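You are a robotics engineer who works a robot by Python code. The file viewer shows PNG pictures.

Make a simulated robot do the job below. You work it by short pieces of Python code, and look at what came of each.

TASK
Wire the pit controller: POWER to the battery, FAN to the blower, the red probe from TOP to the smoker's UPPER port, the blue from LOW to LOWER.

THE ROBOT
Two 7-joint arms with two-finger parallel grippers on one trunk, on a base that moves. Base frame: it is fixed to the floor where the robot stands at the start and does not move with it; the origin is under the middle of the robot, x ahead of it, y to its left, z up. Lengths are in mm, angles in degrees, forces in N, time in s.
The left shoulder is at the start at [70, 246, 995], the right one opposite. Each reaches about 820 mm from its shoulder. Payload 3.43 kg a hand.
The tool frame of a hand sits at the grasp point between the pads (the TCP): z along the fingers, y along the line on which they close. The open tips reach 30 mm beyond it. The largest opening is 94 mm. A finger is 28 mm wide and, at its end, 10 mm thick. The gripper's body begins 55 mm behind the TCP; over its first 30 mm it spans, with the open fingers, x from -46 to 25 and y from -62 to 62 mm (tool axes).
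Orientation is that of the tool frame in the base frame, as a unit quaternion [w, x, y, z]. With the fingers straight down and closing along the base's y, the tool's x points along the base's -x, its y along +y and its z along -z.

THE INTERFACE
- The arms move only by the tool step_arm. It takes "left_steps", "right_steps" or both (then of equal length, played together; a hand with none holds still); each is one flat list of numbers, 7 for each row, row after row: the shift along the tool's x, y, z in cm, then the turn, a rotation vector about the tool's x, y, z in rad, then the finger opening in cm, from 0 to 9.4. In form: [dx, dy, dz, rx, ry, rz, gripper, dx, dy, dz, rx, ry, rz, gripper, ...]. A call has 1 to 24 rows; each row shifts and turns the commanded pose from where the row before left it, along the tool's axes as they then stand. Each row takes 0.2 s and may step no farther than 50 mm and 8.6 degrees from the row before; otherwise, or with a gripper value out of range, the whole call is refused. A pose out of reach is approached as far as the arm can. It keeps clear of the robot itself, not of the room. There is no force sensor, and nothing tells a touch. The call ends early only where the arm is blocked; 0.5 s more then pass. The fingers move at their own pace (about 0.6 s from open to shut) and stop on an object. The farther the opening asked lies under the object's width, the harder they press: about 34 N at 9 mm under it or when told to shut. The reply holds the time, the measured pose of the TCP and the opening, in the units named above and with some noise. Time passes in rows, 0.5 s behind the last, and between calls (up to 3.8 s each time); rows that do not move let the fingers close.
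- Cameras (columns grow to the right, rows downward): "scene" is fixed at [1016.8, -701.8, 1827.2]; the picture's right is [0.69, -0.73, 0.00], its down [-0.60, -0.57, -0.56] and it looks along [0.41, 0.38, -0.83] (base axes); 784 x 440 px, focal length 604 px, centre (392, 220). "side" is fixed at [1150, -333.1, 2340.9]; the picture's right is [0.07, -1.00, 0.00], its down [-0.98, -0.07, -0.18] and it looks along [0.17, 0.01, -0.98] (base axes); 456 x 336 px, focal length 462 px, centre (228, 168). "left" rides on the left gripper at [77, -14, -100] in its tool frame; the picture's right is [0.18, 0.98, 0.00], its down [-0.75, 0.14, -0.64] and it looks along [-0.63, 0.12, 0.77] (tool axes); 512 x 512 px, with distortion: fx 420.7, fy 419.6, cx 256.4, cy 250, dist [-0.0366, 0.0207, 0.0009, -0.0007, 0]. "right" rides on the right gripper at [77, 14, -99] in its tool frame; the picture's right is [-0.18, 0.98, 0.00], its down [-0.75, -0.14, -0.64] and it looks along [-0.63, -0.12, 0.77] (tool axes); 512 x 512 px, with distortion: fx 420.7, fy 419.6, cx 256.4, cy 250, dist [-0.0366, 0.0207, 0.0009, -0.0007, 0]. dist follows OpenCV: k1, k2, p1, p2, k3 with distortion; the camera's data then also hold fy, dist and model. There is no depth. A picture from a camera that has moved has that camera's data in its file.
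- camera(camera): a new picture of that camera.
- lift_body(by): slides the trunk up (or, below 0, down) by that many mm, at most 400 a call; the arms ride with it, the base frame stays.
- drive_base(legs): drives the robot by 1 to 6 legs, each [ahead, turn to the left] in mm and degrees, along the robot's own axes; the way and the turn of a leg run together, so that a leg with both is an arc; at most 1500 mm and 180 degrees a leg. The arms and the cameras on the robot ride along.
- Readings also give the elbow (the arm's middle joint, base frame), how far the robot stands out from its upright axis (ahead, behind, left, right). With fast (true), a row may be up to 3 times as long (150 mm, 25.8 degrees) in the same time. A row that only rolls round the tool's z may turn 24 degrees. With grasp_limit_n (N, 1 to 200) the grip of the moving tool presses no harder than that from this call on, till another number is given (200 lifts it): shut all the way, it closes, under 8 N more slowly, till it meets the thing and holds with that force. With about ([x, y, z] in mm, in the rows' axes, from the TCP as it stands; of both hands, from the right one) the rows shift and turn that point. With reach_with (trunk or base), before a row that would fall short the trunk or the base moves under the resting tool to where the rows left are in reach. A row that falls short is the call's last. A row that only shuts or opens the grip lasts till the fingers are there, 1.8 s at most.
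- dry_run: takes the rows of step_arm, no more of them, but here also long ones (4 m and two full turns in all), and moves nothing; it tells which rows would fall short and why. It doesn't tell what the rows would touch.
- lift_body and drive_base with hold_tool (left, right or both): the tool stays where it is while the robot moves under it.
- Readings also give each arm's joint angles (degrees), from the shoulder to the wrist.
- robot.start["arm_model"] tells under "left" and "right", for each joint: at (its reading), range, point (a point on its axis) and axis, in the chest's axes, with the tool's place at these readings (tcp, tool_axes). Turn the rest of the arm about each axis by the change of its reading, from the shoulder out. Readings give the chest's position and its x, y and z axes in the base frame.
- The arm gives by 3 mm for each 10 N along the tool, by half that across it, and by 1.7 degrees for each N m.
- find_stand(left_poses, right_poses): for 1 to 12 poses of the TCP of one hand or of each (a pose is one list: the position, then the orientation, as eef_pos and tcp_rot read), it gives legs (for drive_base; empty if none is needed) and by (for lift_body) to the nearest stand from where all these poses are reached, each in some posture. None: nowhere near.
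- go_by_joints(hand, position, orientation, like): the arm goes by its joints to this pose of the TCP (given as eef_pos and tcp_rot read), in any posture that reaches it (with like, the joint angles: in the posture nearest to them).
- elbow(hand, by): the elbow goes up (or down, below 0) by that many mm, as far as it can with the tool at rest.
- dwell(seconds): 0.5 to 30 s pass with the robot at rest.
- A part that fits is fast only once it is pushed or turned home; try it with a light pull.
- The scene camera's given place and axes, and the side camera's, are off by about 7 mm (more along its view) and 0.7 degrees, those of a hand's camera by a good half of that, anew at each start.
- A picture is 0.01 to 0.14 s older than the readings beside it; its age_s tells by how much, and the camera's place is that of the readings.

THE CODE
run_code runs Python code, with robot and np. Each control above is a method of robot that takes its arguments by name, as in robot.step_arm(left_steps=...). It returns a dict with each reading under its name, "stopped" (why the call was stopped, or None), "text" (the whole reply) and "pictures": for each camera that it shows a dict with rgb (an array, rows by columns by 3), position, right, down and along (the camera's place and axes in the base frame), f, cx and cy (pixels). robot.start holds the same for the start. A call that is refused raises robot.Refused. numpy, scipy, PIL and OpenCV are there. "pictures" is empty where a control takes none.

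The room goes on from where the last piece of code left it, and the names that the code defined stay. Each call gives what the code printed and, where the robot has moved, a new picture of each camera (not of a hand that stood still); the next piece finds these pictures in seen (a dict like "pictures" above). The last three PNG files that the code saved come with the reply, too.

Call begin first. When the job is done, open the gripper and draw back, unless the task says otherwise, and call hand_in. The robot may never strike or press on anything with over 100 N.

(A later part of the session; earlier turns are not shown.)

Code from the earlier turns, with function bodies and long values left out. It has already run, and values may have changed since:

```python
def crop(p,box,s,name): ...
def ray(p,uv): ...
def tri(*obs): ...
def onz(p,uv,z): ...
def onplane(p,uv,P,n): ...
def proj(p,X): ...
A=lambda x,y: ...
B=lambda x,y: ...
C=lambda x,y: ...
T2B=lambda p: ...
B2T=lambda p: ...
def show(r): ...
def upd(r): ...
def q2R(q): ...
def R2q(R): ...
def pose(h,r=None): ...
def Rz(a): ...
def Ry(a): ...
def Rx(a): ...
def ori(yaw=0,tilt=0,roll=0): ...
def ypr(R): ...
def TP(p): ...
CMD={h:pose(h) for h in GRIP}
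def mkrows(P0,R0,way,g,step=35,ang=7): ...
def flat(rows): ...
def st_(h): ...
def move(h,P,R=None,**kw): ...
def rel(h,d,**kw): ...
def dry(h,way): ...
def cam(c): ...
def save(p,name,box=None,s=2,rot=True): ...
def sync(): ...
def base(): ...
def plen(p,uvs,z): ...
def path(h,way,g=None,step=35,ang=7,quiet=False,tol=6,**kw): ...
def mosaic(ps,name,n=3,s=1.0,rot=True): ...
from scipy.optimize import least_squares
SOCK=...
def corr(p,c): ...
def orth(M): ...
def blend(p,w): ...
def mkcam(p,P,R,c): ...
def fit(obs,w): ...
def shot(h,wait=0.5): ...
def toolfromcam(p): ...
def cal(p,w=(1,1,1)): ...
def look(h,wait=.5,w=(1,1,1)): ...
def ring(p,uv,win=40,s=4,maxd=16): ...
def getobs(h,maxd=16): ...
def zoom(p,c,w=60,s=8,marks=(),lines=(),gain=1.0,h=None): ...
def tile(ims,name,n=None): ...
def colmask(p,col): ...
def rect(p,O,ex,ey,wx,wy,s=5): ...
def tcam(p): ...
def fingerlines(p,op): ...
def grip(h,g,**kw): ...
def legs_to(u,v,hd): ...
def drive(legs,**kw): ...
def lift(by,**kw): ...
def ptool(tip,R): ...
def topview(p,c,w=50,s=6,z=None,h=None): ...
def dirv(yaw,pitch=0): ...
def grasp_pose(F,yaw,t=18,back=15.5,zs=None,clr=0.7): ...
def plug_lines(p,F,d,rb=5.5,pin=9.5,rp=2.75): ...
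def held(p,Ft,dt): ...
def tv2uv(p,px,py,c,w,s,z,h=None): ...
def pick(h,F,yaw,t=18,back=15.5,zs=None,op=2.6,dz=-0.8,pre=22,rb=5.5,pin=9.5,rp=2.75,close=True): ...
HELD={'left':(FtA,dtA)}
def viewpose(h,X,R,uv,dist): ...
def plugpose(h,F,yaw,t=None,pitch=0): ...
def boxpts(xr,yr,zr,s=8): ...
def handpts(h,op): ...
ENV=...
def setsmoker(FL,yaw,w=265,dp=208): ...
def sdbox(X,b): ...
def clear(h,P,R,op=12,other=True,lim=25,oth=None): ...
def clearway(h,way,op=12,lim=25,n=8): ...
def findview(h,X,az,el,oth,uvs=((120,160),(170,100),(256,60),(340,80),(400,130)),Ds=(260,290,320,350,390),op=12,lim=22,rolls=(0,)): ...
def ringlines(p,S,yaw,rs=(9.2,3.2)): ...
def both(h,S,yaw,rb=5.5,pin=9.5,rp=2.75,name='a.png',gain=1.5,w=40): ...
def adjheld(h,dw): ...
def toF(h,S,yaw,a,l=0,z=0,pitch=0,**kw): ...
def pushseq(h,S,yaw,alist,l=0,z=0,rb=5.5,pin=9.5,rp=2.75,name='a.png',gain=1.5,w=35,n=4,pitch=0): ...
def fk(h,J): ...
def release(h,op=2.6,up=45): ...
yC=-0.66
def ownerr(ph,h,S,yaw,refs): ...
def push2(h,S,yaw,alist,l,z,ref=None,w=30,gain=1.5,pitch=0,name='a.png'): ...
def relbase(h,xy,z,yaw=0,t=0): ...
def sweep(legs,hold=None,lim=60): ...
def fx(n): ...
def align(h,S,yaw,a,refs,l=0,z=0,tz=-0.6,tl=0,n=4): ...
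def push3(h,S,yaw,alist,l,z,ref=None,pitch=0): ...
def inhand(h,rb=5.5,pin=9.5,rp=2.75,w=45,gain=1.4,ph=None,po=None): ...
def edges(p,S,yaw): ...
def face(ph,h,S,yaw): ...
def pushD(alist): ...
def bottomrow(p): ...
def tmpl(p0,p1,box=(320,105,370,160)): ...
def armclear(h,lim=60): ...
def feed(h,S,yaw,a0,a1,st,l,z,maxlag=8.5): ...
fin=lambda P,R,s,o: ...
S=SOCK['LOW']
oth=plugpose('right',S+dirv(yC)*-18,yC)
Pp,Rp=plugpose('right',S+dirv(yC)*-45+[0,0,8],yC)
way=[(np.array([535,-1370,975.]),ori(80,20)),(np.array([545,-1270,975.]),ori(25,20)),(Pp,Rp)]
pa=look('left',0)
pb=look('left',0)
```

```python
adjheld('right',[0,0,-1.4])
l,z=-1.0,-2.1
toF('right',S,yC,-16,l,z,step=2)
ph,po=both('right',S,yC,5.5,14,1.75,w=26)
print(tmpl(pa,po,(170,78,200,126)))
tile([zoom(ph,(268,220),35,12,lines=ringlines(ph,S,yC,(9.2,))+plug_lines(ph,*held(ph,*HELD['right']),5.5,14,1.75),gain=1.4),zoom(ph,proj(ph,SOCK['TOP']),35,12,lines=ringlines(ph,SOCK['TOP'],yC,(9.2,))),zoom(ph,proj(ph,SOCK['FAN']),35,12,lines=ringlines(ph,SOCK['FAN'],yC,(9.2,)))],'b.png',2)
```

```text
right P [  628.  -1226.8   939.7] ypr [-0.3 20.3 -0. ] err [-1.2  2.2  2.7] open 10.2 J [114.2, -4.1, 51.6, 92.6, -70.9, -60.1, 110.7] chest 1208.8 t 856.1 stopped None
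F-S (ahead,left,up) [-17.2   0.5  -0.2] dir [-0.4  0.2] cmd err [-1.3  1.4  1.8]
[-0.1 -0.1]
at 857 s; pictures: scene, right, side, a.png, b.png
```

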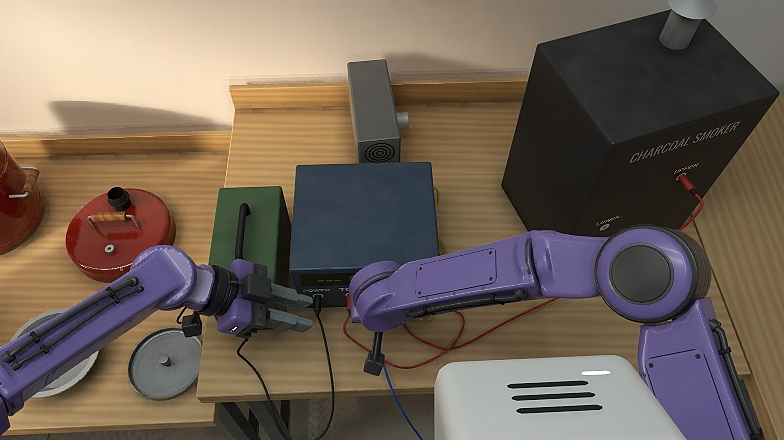

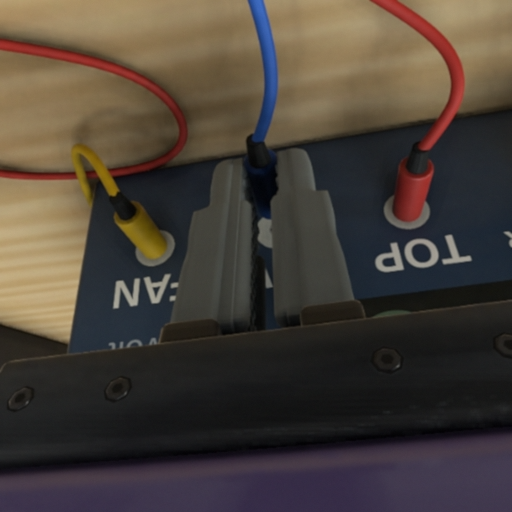

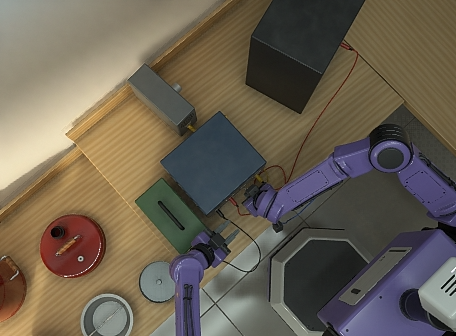

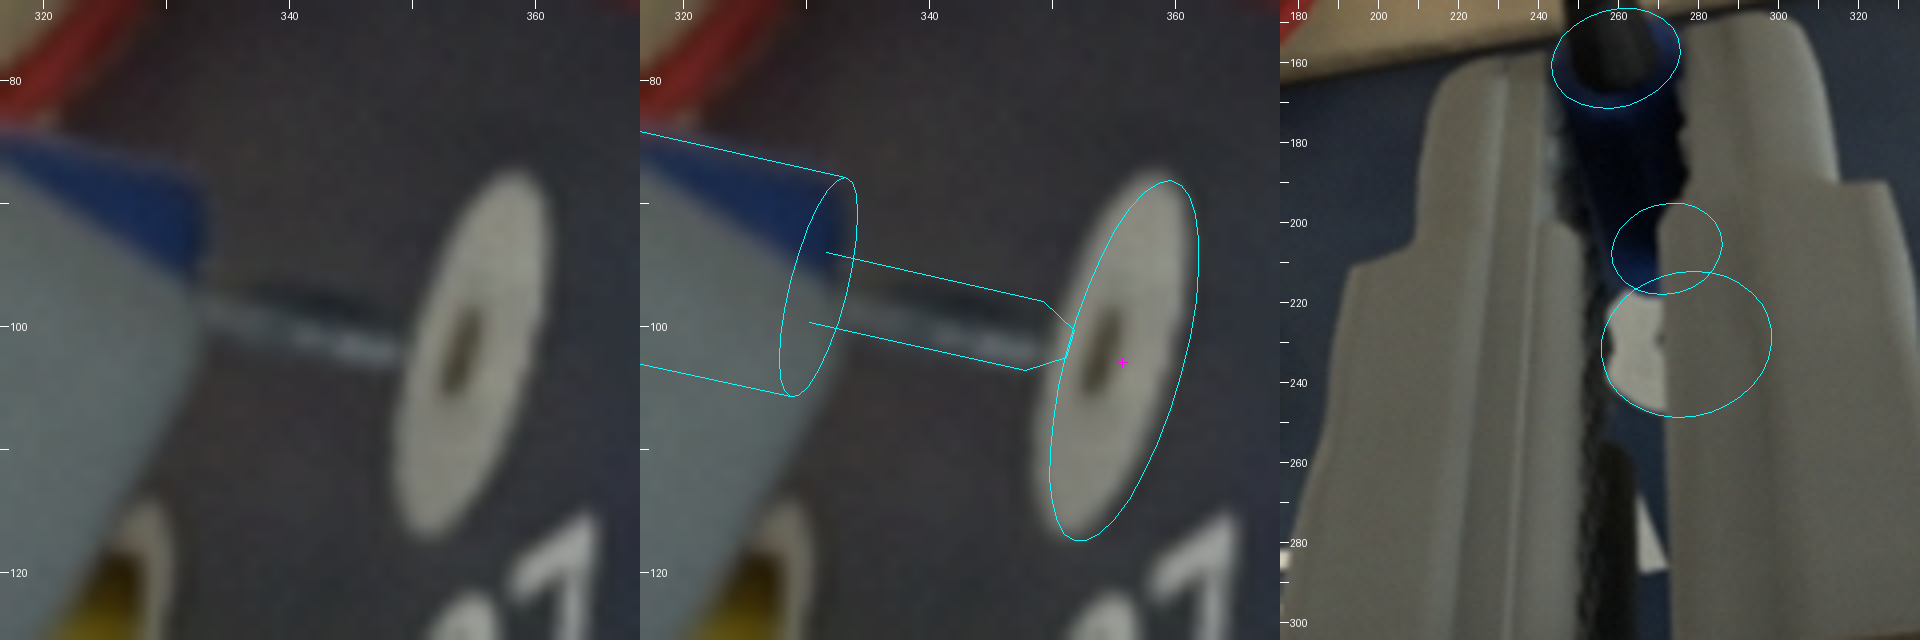

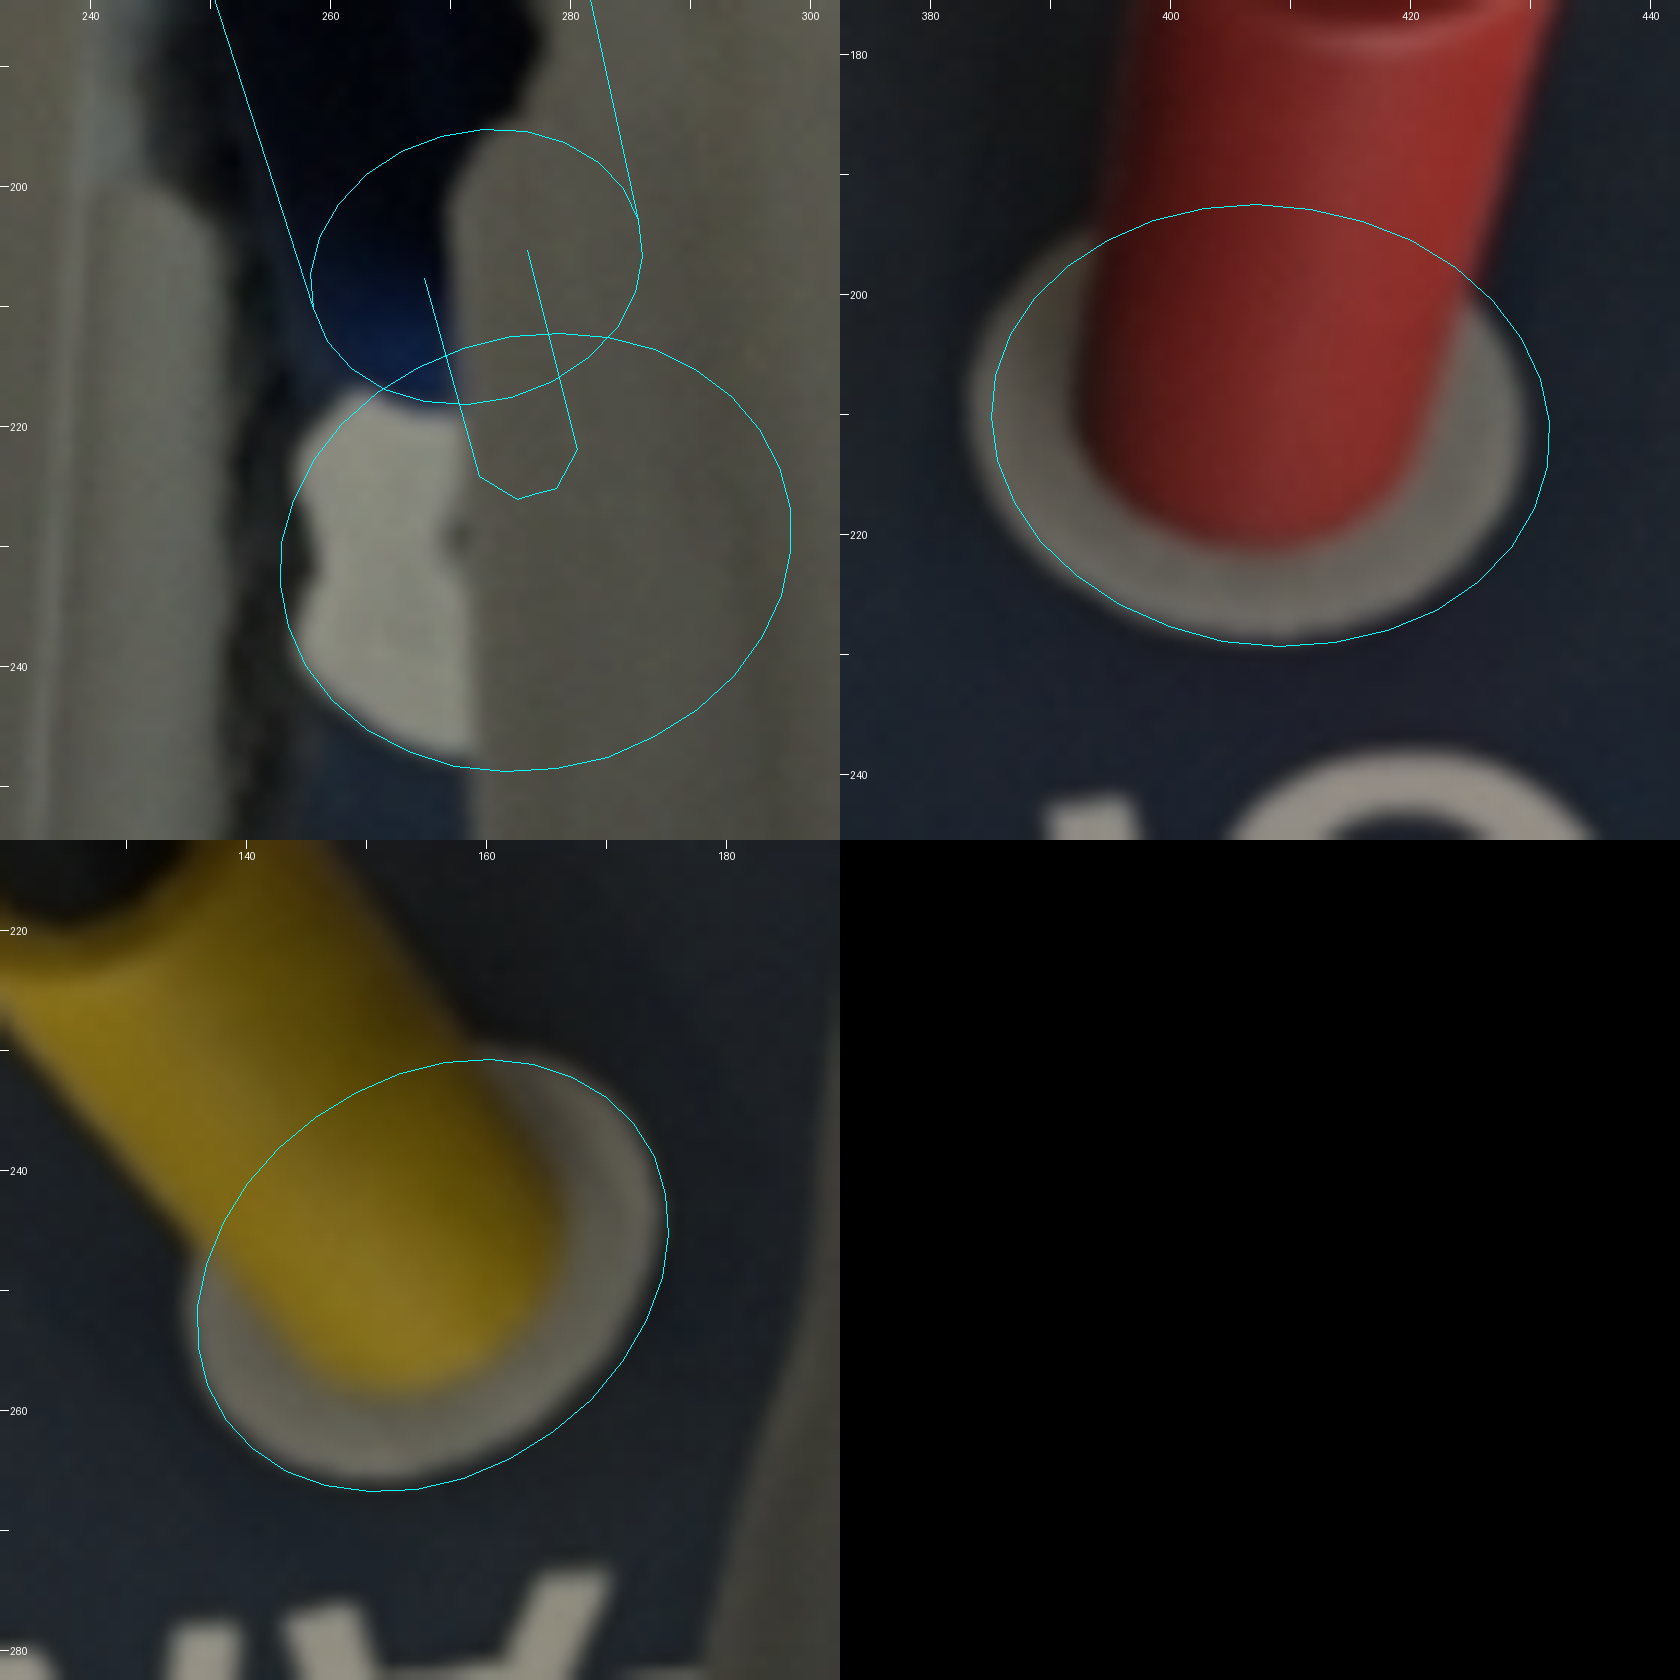

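```python
l,z=-1.8,-2.1
toF('right',S,yC,-16,l,z,step=2,quiet=True)
prev=look('right')
for a in(-13,-10.5,-8):
    ph=push3('right',S,yC,[a],l,z);print('   shift',tmpl(prev,ph,(372,232,470,278)));prev=ph
ph,po=both('right',S,yC,5.5,14,1.75,w=26)
print(tmpl(pa,po,(170,78,200,126)))
```

```text
cmd -13 lag [-1.5  1.4  2.2] depth -14.5 ypr [-0.4 20.3 -0. ] 
   shift [ 0.7 -2.5]
cmd -10.5 lag [-2.5  1.8  2.2] depth -13.0 ypr [-0.4 20.2 -0. ] 
   shift [ 0.7 -2.3]
cmd -8 lag [-3.4  2.7  2.1] depth -11.4 ypr [-0.4 20.1  0. ] 
   shift [ 1.6 -2.7]
F-S (ahead,left,up) [-10.2   0.1  -0.7] dir [-0.4  0.1] cmd err [-2.2  1.8  1.4]
[ 0.4 -0.2]
at 861 s; pictures: scene, right, side, a.png
```

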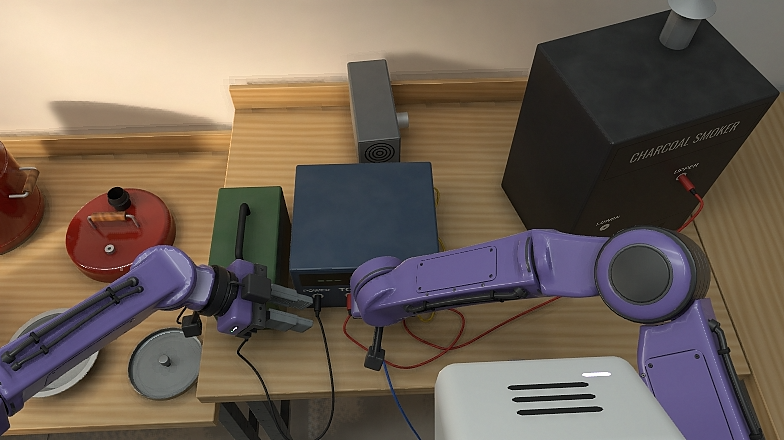

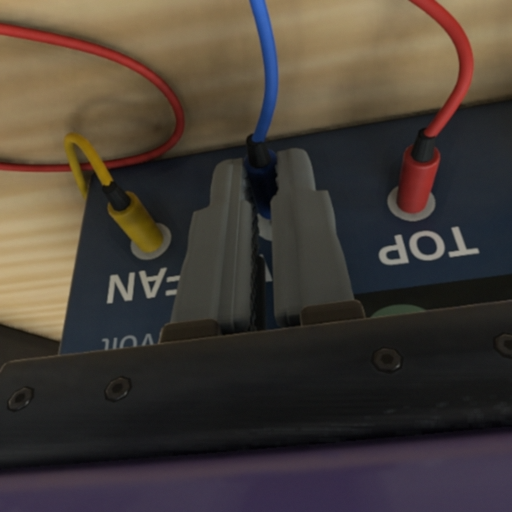

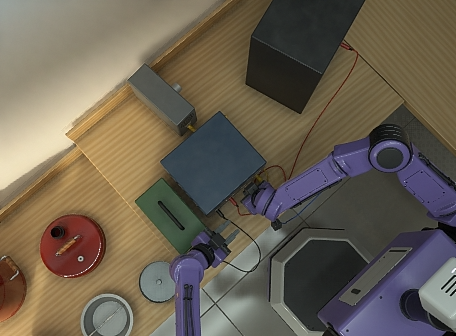

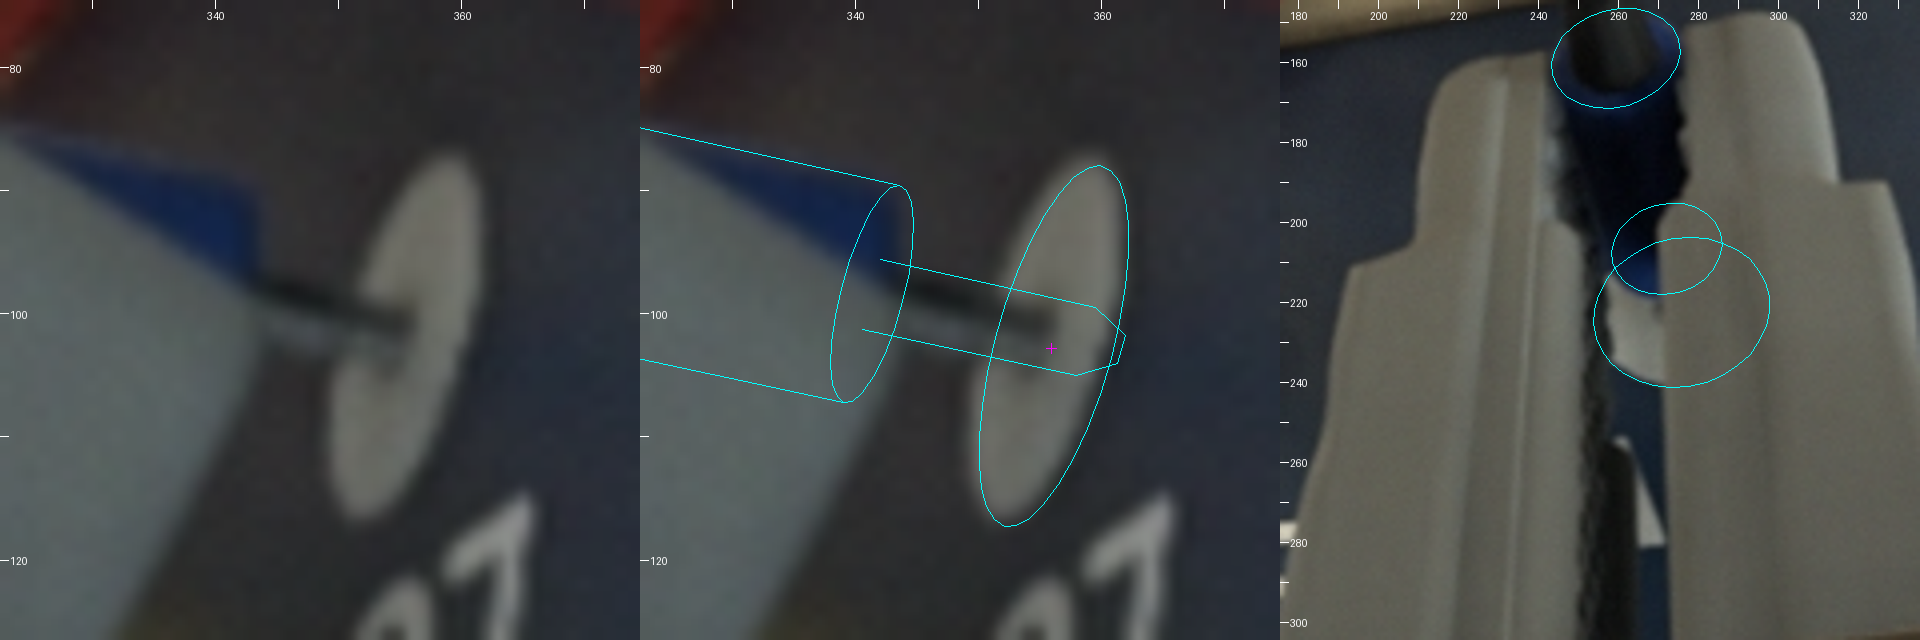

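```python
l,z=-1.6,-1.9
prev=ph
for a in(-5.5,-3,-1,1,2.5,4):
    ph=push3('right',S,yC,[a],l,z);print('   shift',tmpl(prev,ph,(376,218,480,268)));prev=ph
ph,po=both('right',S,yC,5.5,14,1.75,w=26)
print(tmpl(pa,po,(170,78,200,126)))
```

```text
cmd -5.5 lag [-4.3  1.2  1.8] depth -9.8 ypr [-0.5 20.1 -0. ] 
   shift [ 0.6 -1.7]
cmd -3 lag [-3.9  2.7  2.5] depth -6.9 ypr [-0.5 19.9 -0. ] 
   shift [ 1.3 -4. ]
cmd -1 lag [-5.1  2.1  2.5] depth -6.1 ypr [-0.5 19.7 -0. ] 
   shift [ 0.3 -1.2]
cmd 1 lag [-6.5  2.1  2.6] depth -5.5 ypr [-0.5 19.7 -0. ] 
   shift [ 0.3 -0.8]
cmd 2.5 lag [-6.7  1.6  2.4] depth -4.2 ypr [-0.5 19.6  0. ] 
   shift [ 0.3 -1. ]
cmd 4 lag [-8.5  1.7  3. ] depth -4.5 ypr [-0.5 19.5 -0. ] 
   shift [ 0.3 -0.8]
F-S (ahead,left,up) [-1.9 -0.4 -0.1] dir [-0.5 -0.5] cmd err [-5.6  1.2  2. ]
[ 1.7 -0.4]
at 868 s; pictures: scene, right, side, a.png
```

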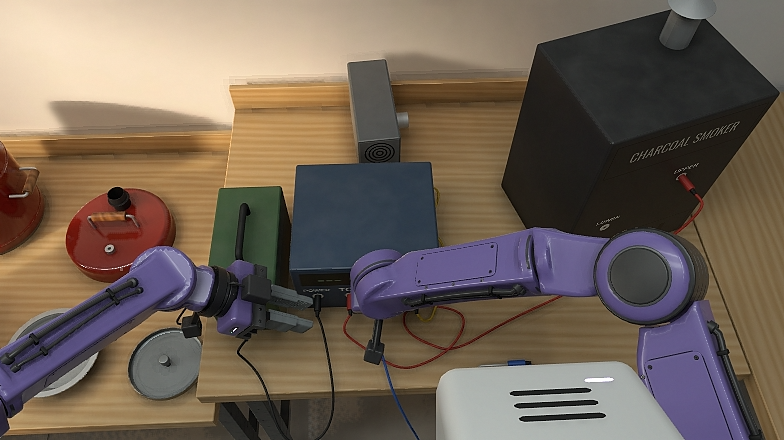

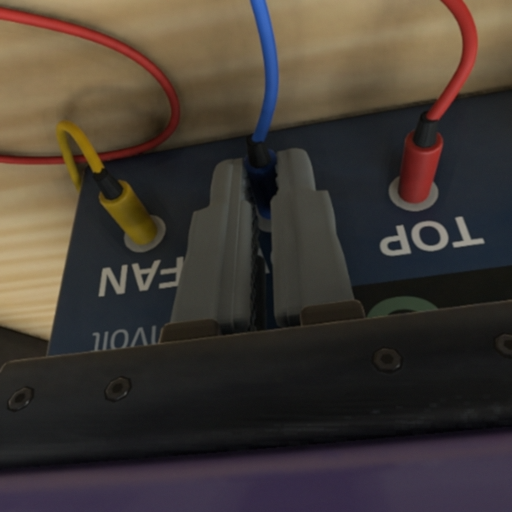

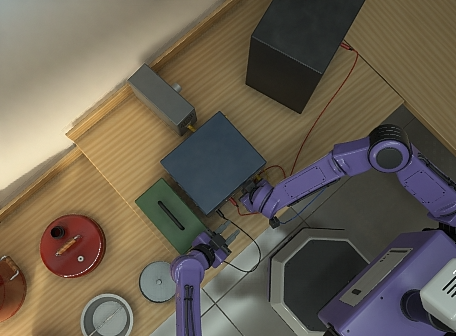

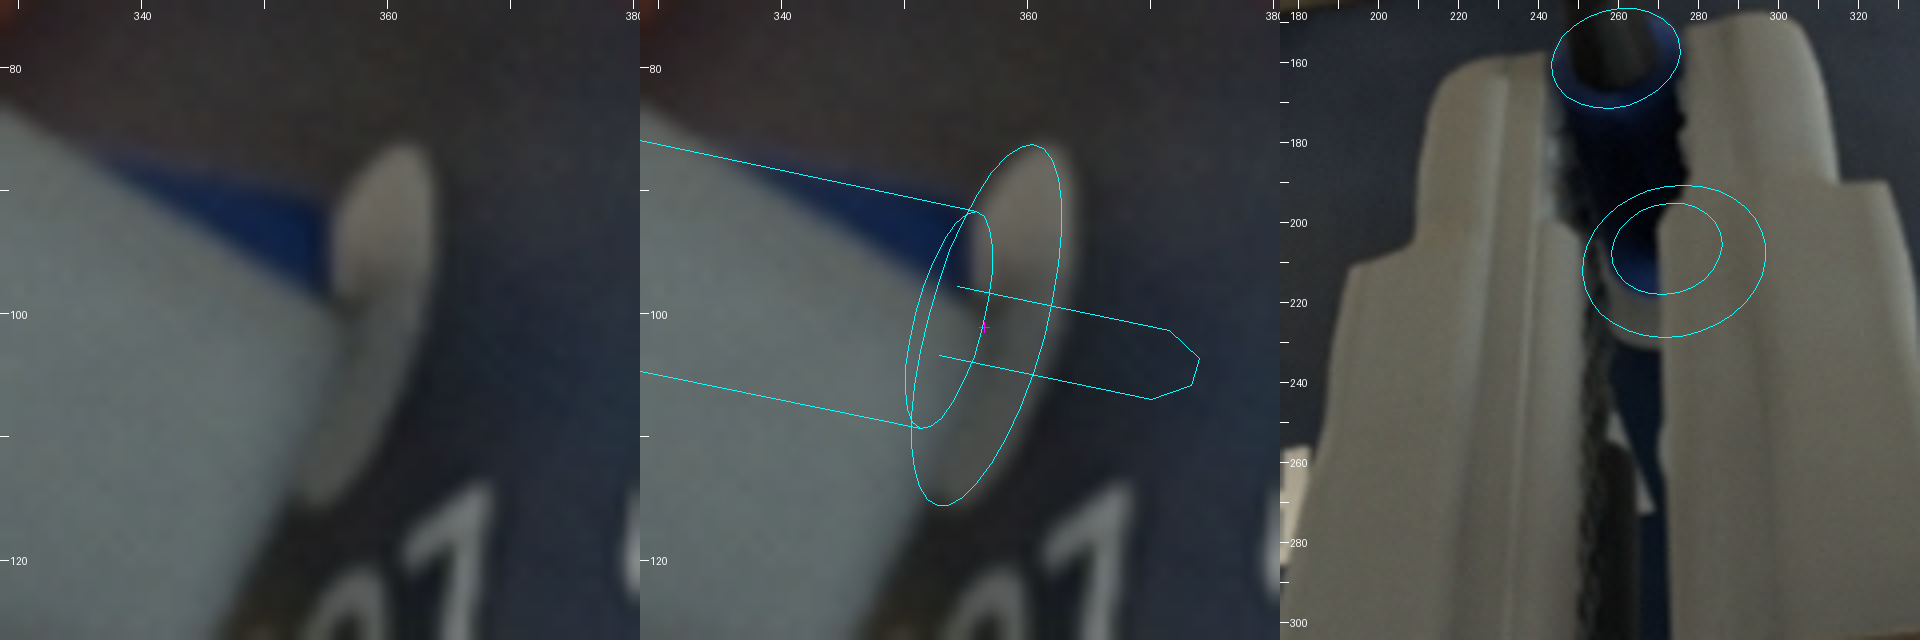

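```python
sc0=fx('scene');prev=ph
for a in(5.2,6.4,7.6):
    ph=push3('right',S,yC,[a],l,z);print('   shift',tmpl(prev,ph,(376,212,486,262)),'ctl',tmpl(sc0,fx('scene'),(400,150,445,185)));prev=ph
ph,po=both('right',S,yC,5.5,14,1.75,w=26)
```

```text
cmd 5.2 lag [-5.4  1.1  2.8] depth -0.2 ypr [-0.5 19.6 -0. ] 
   shift [ 1.7 -4.8] ctl [0.1 0.1]
cmd 6.4 lag [-6.3  1.1  2.7] depth 0.1 ypr [-0.5 19.7 -0. ] 
   shift [ 0.2 -0.4] ctl [0.1 0.1]
cmd 7.6 lag [-7.1  2.1  3. ] depth 0.5 ypr [-0.5 19.5 -0. ] 
   shift [ 0.2 -0.4] ctl [0.1 0.1]
F-S (ahead,left,up) [ 2.7 -0.2 -0.1] dir [-0.5 -0.5] cmd err [-4.7  1.4  2. ]
at 872 s; pictures: scene, side, a.png
```

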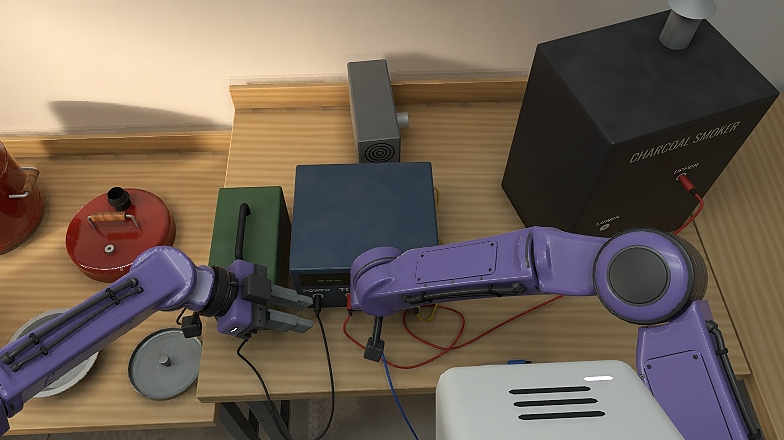

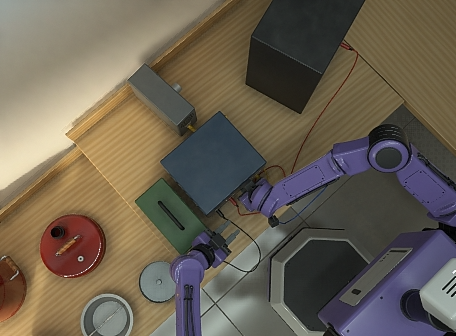

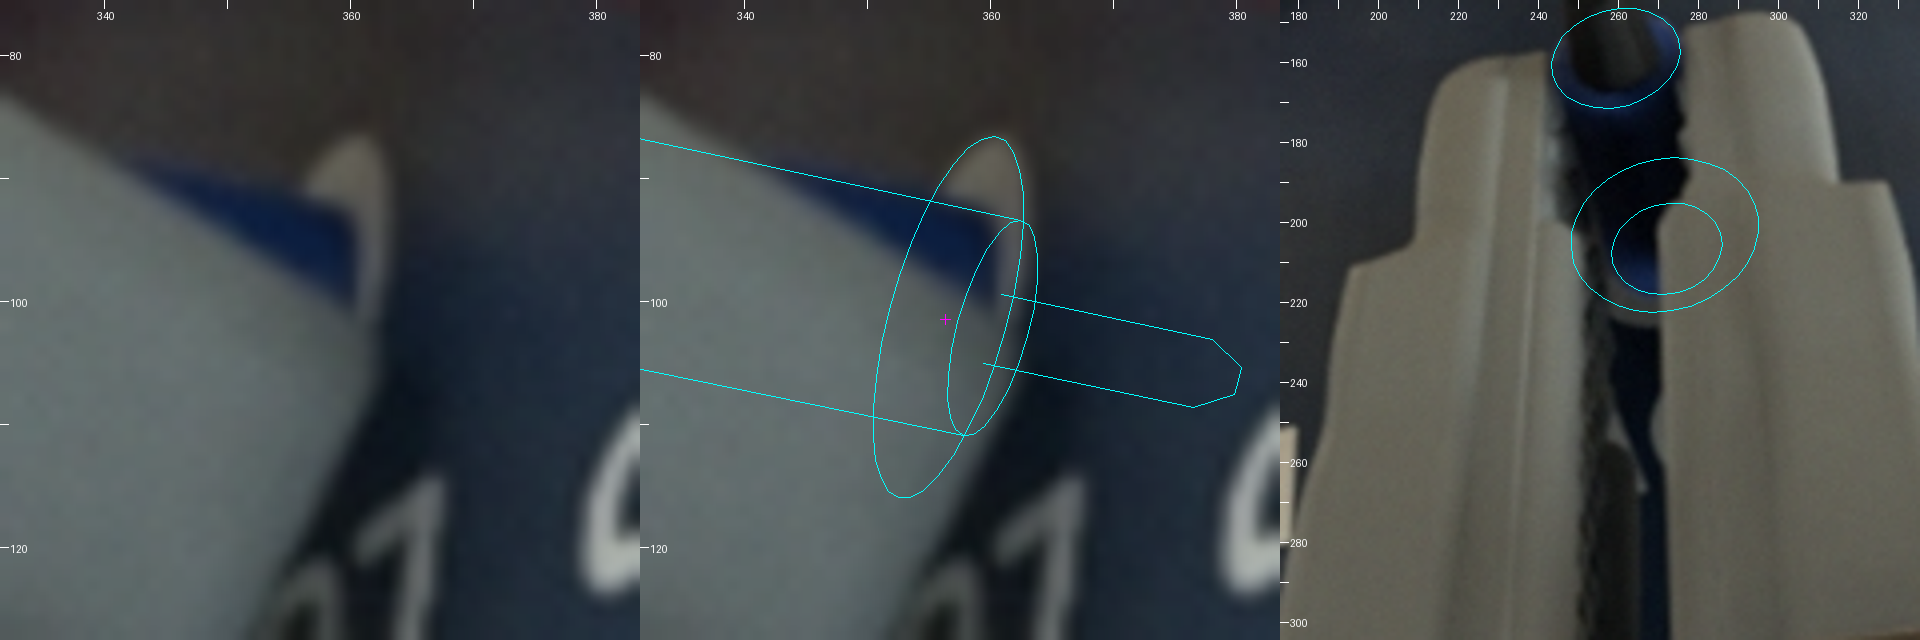

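```python
prev=ph
for a in(8.8,9.8,5,1.8,-0.8,1.6):
    ph=push3('right',S,yC,[a],l,z);print('   shift from first',tmpl(prev,ph,(376,208,488,258)),'ctl',tmpl(sc0,fx('scene'),(400,150,445,185)))
ph,po=both('right',S,yC,5.5,14,1.75,w=26)
print(tmpl(pa,po,(170,78,200,126)))
```

```text
cmd 8.8 lag [-8.1  2.1  2.1] depth 0.7 ypr [-0.6 19.4 -0.1] 
   shift from first [ 0.1 -0.2] ctl [0.1 0.1]
cmd 9.8 lag [-9.1  2.1  2.1] depth 0.7 ypr [-0.6 19.4 -0. ] 
   shift from first [ 0.1 -0.2] ctl [0.1 0.1]
cmd 5 lag [-5.1  2.2  2.5] depth -0.1 ypr [-0.5 19.7 -0. ] 
   shift from first [0.2 0.3] ctl [0.1 0.1]
cmd 1.8 lag [-1.9  1.9  2. ] depth -0.1 ypr [-0.5 19.9 -0. ] 
   shift from first [-0.1  0.2] ctl [0.1 0.1]
cmd -0.8 lag [-0.2  1.8  1.4] depth -1.0 ypr [-0.5 20.2 -0. ] 
   shift from first [-0.2  0.3] ctl [0.1 0.1]
cmd 1.6 lag [-2.1  2.4  2.2] depth -0.5 ypr [-0.5 19.9 -0.1] 
   shift from first [-0.2 -0.1] ctl [0.1 0.1]
F-S (ahead,left,up) [ 0.2  0.  -0.4] dir [-0.5 -0.1] cmd err [-1.4  1.6  1.5]
[-0.2 -0.1]
at 879 s; pictures: scene, side, a.png
```

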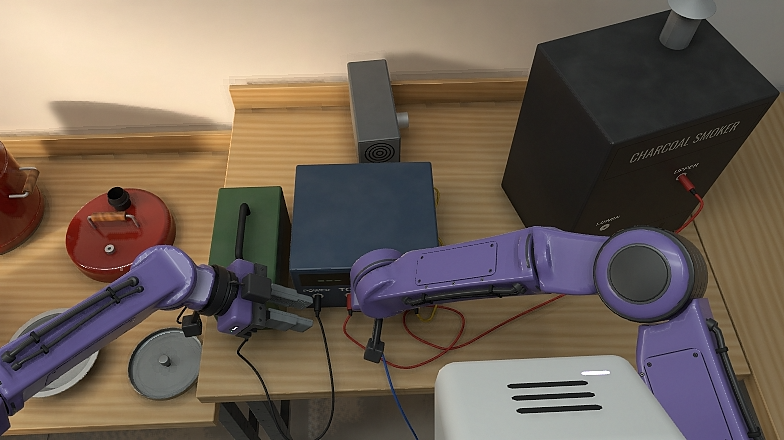

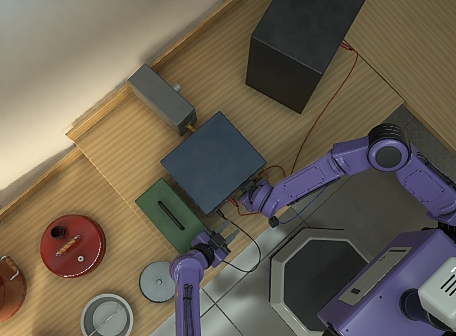

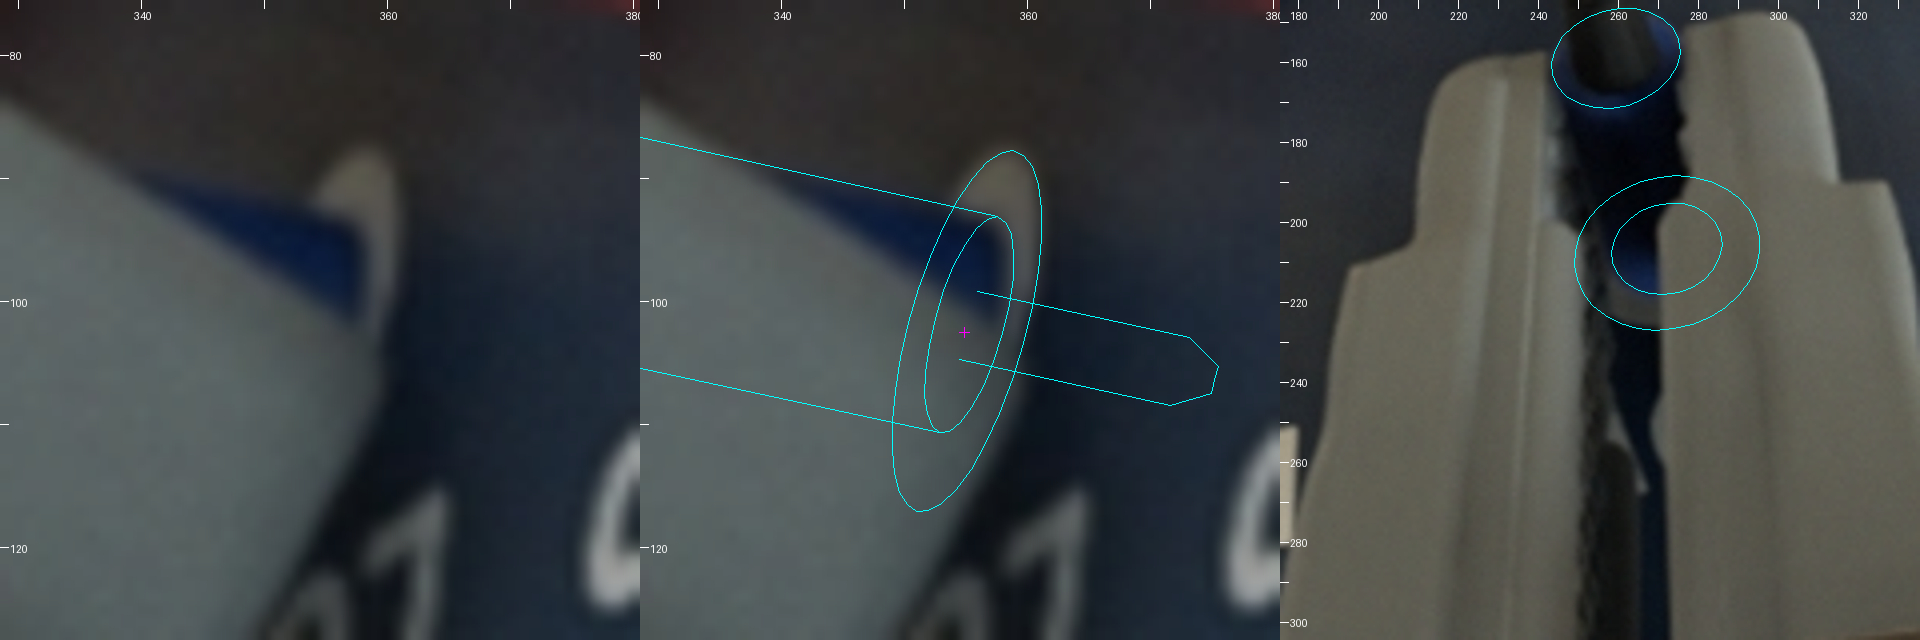

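```python
release('right',2.4,55)
ENV['plugLOW']=([648,-1228.3,910],[22,6,6],0)
pr=look('right');pl=look('left')
tile([zoom(pl,(350,80),65,7,gain=1.5),zoom(pr,(256,130),150,3,gain=1.2)],'a.png')
print(tmpl(pa,pl,(170,78,200,126)))
```

```text
right opening 24.2 None
[-0.1  0.1]
at 883 s; pictures: scene, right, side, a.png
```

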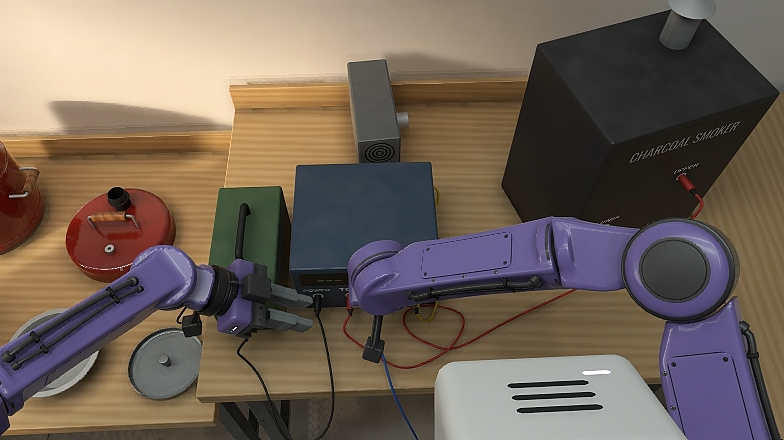

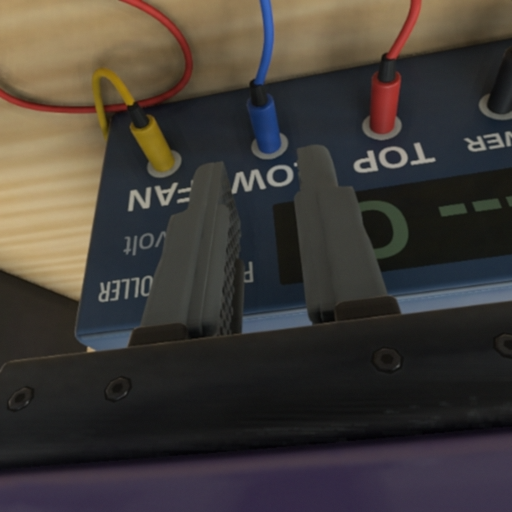

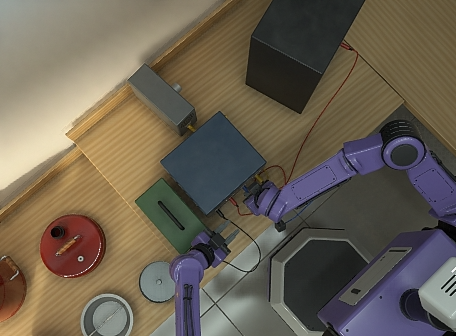

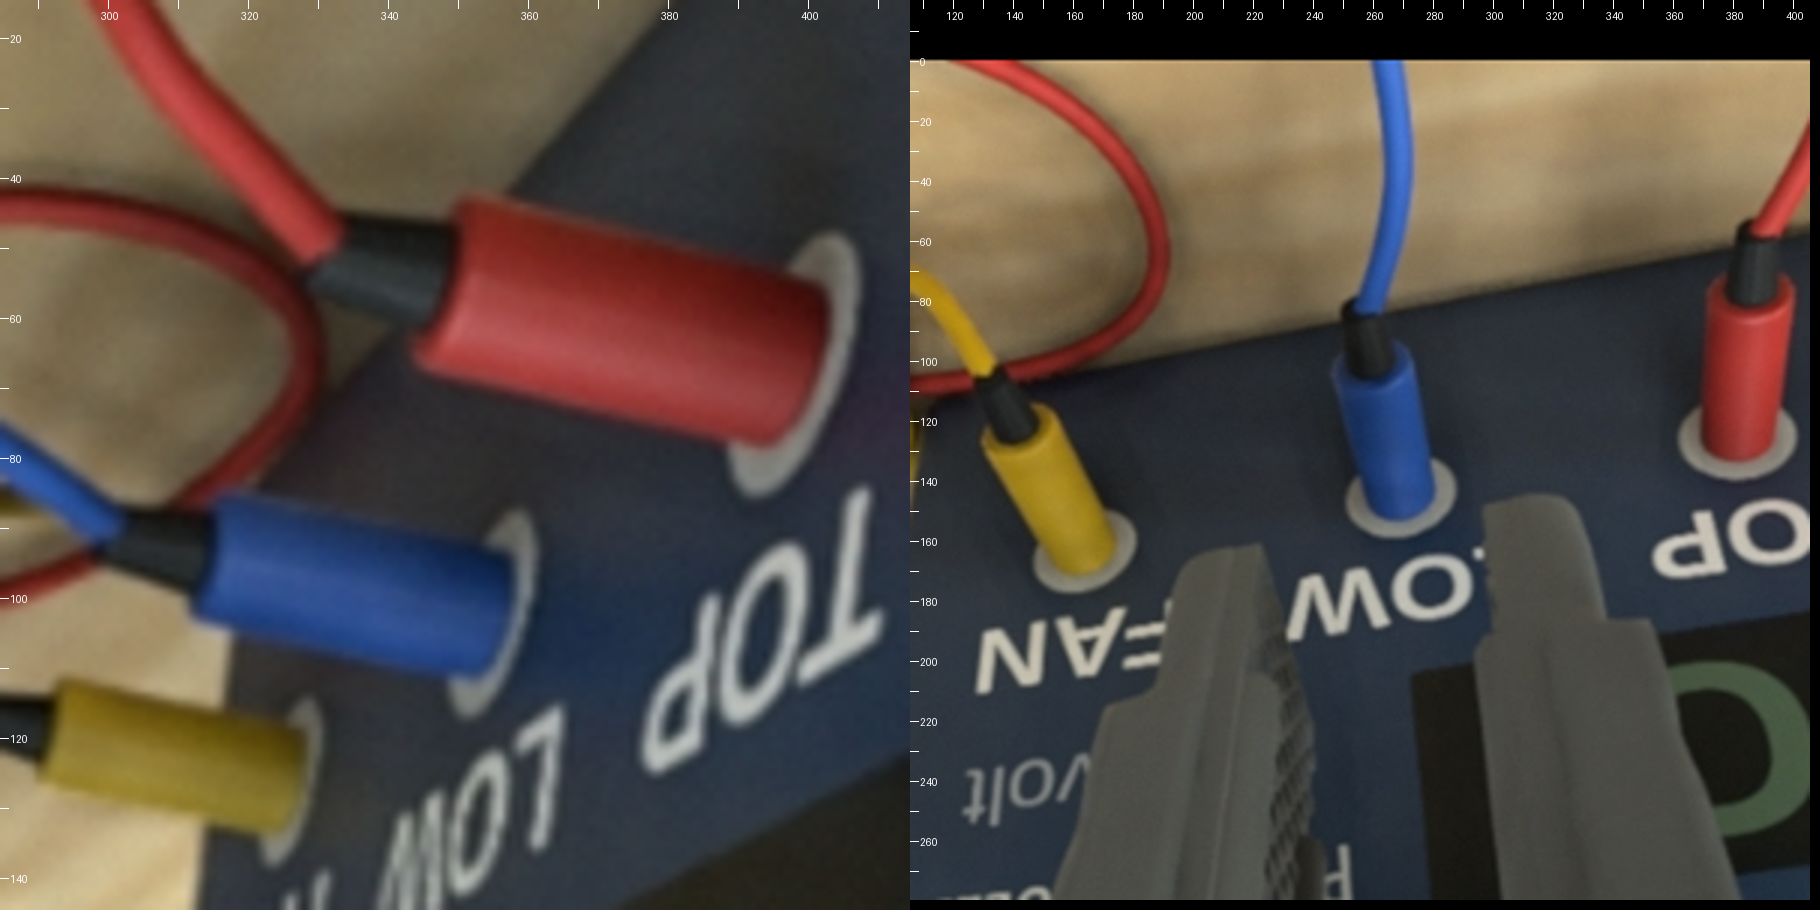

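```python
Fp=np.array([553.4,-1420,866.5]);Pg,Rg=grasp_pose(Fp,90,24)
way=[(np.array([585,-1300,1010.]),ori(20,20)),(np.array([560,-1420,980.]),ori(70,22)),(Pg+[0,-10,50],Rg)]
print(clearway('right',way,op=26,lim=28));dry('right',way+[(Pg,Rg)])
path('right',way,step=25,g=4.5);armclear('right')
p1=look('right')
tile([topview(p1,(555,-1420),60,9,z=866.5,h=40)],'a.png')
```

```text
{'finger-ctl': 22.6}
every row is in reach
right P [  553.5 -1457.3   947.6] ypr [90.1 24.1  0.1] err [0.1 0.4 2.8] open 45.1 J [110.5, 62.9, 52.2, 122.9, -60.4, -57.7, -26.1] chest 1206.4 t 886.3 stopped None
right elbow [  359.6 -1780.2  1245.7] {}
at 887 s; pictures: scene, right, side, a.png
```

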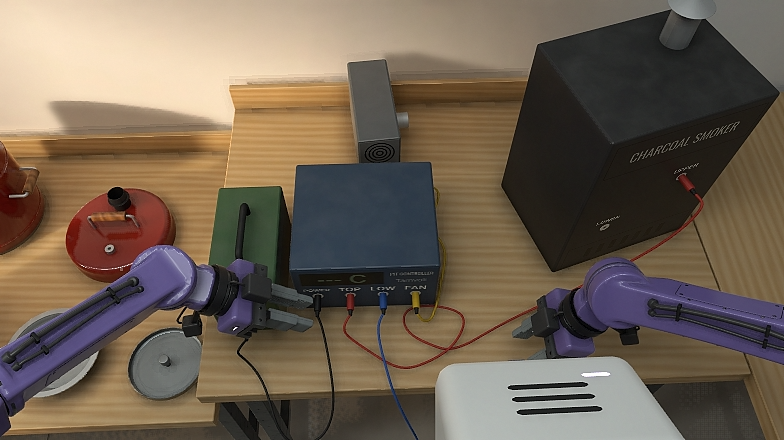

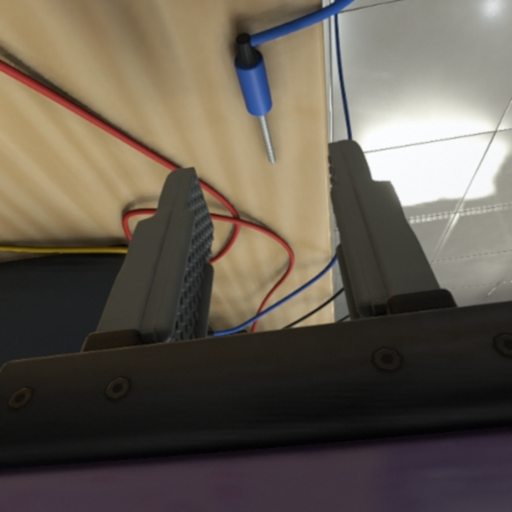

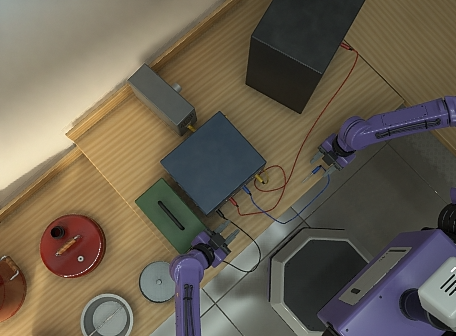

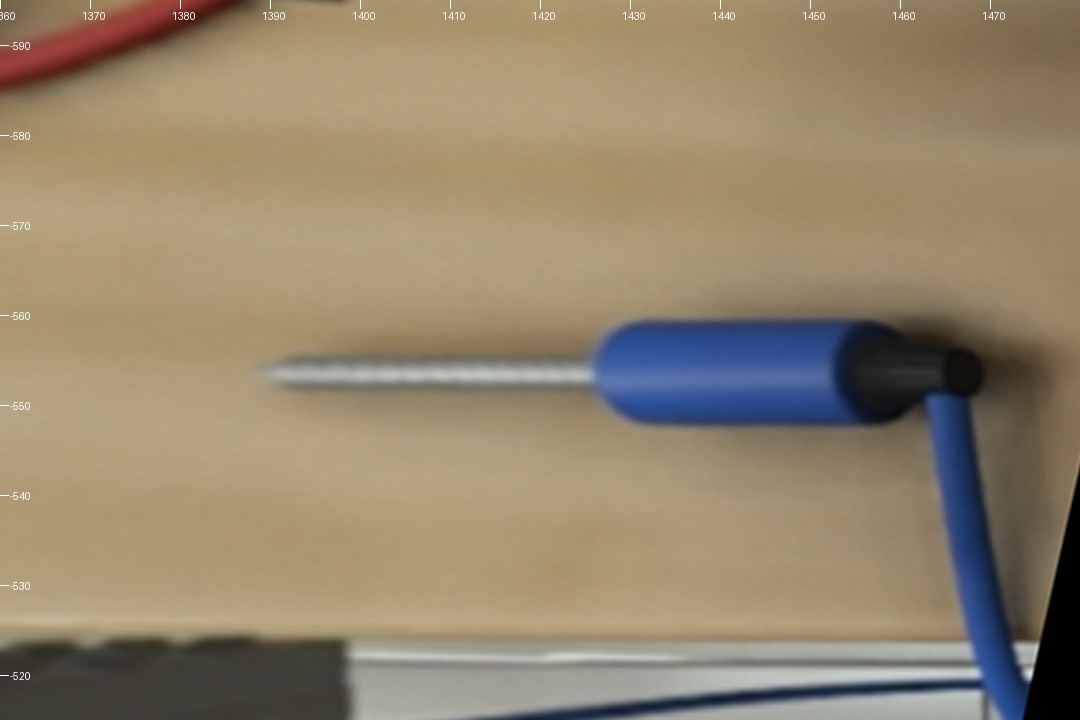

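```python
X=np.array([553.5,-1425,866.])
r=findview('right',X,10,-35,CMD['left'],uvs=((256,80),),Ds=(200,220,240,260),op=45,lim=30);print(r)
way=[(r[0][2],ori(*r[0][3]))];print(clearway('right',way,op=45,lim=28));dry('right',way)
```

```text
[(200, (256, 80), array([  515.8, -1434.5,   948.3]), (np.float64(14.6), np.float64(37.6), 0))]
{}
right hand would fall short: row 1 (row 1: joint 4 at its end (1 is at the shoulder); short by 15.0 mm and 23.0 degrees; the last pose is in reach with the trunk moved by 50.0 mm; with reach_with the robot looks for a place from which the rows are in reach)
at 887 s; pictures: scene, side
```

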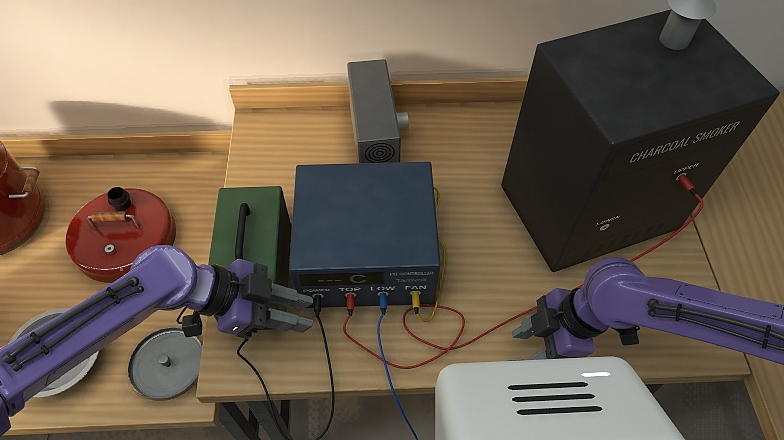

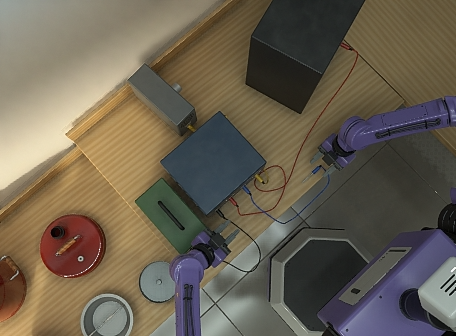

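```python
pl=look('left',0)
tipR=proj(p1,np.array([553.6,-1388.7,866.5]));tipL=proj(pl,np.array([553.4,-1369.3,866.5]))
T,res=tri((p1,tipR),(pl,tipL));print(tipR,tipL,T,res)
# rear end: on the right camera's ray, 88 mm from the tip
o,dd=ray(p1,proj(p1,np.array([553.6,-1466.8,866.5])))
s=least_squares(lambda s:np.linalg.norm(o+dd*s[0]-T)-88,[150]).x[0];E=o+dd*s
d=(T-E)/88;Fp=T-50*d;print(E,Fp,np.degrees([np.arctan2(d[1],d[0]),np.arcsin(d[2])]))
tile([zoom(p1,proj(p1,Fp),45,7,h=75,lines=plug_lines(p1,Fp,d,5.5,50,2),gain=1.2),zoom(pl,proj(pl,Fp),25,14,h=37,lines=plug_lines(pl,Fp,d,5.5,50,2),gain=1.4)],'a.png')
```

```text
[272.9 164.3] [183.8  84.9] [  553.4 -1382.3   861.5] [0.7, 0.7]
[  553.2 -1469.8   870.5] [  553.3 -1432.    866.7] [89.9 -5.9]
at 887 s; pictures: a.png
```

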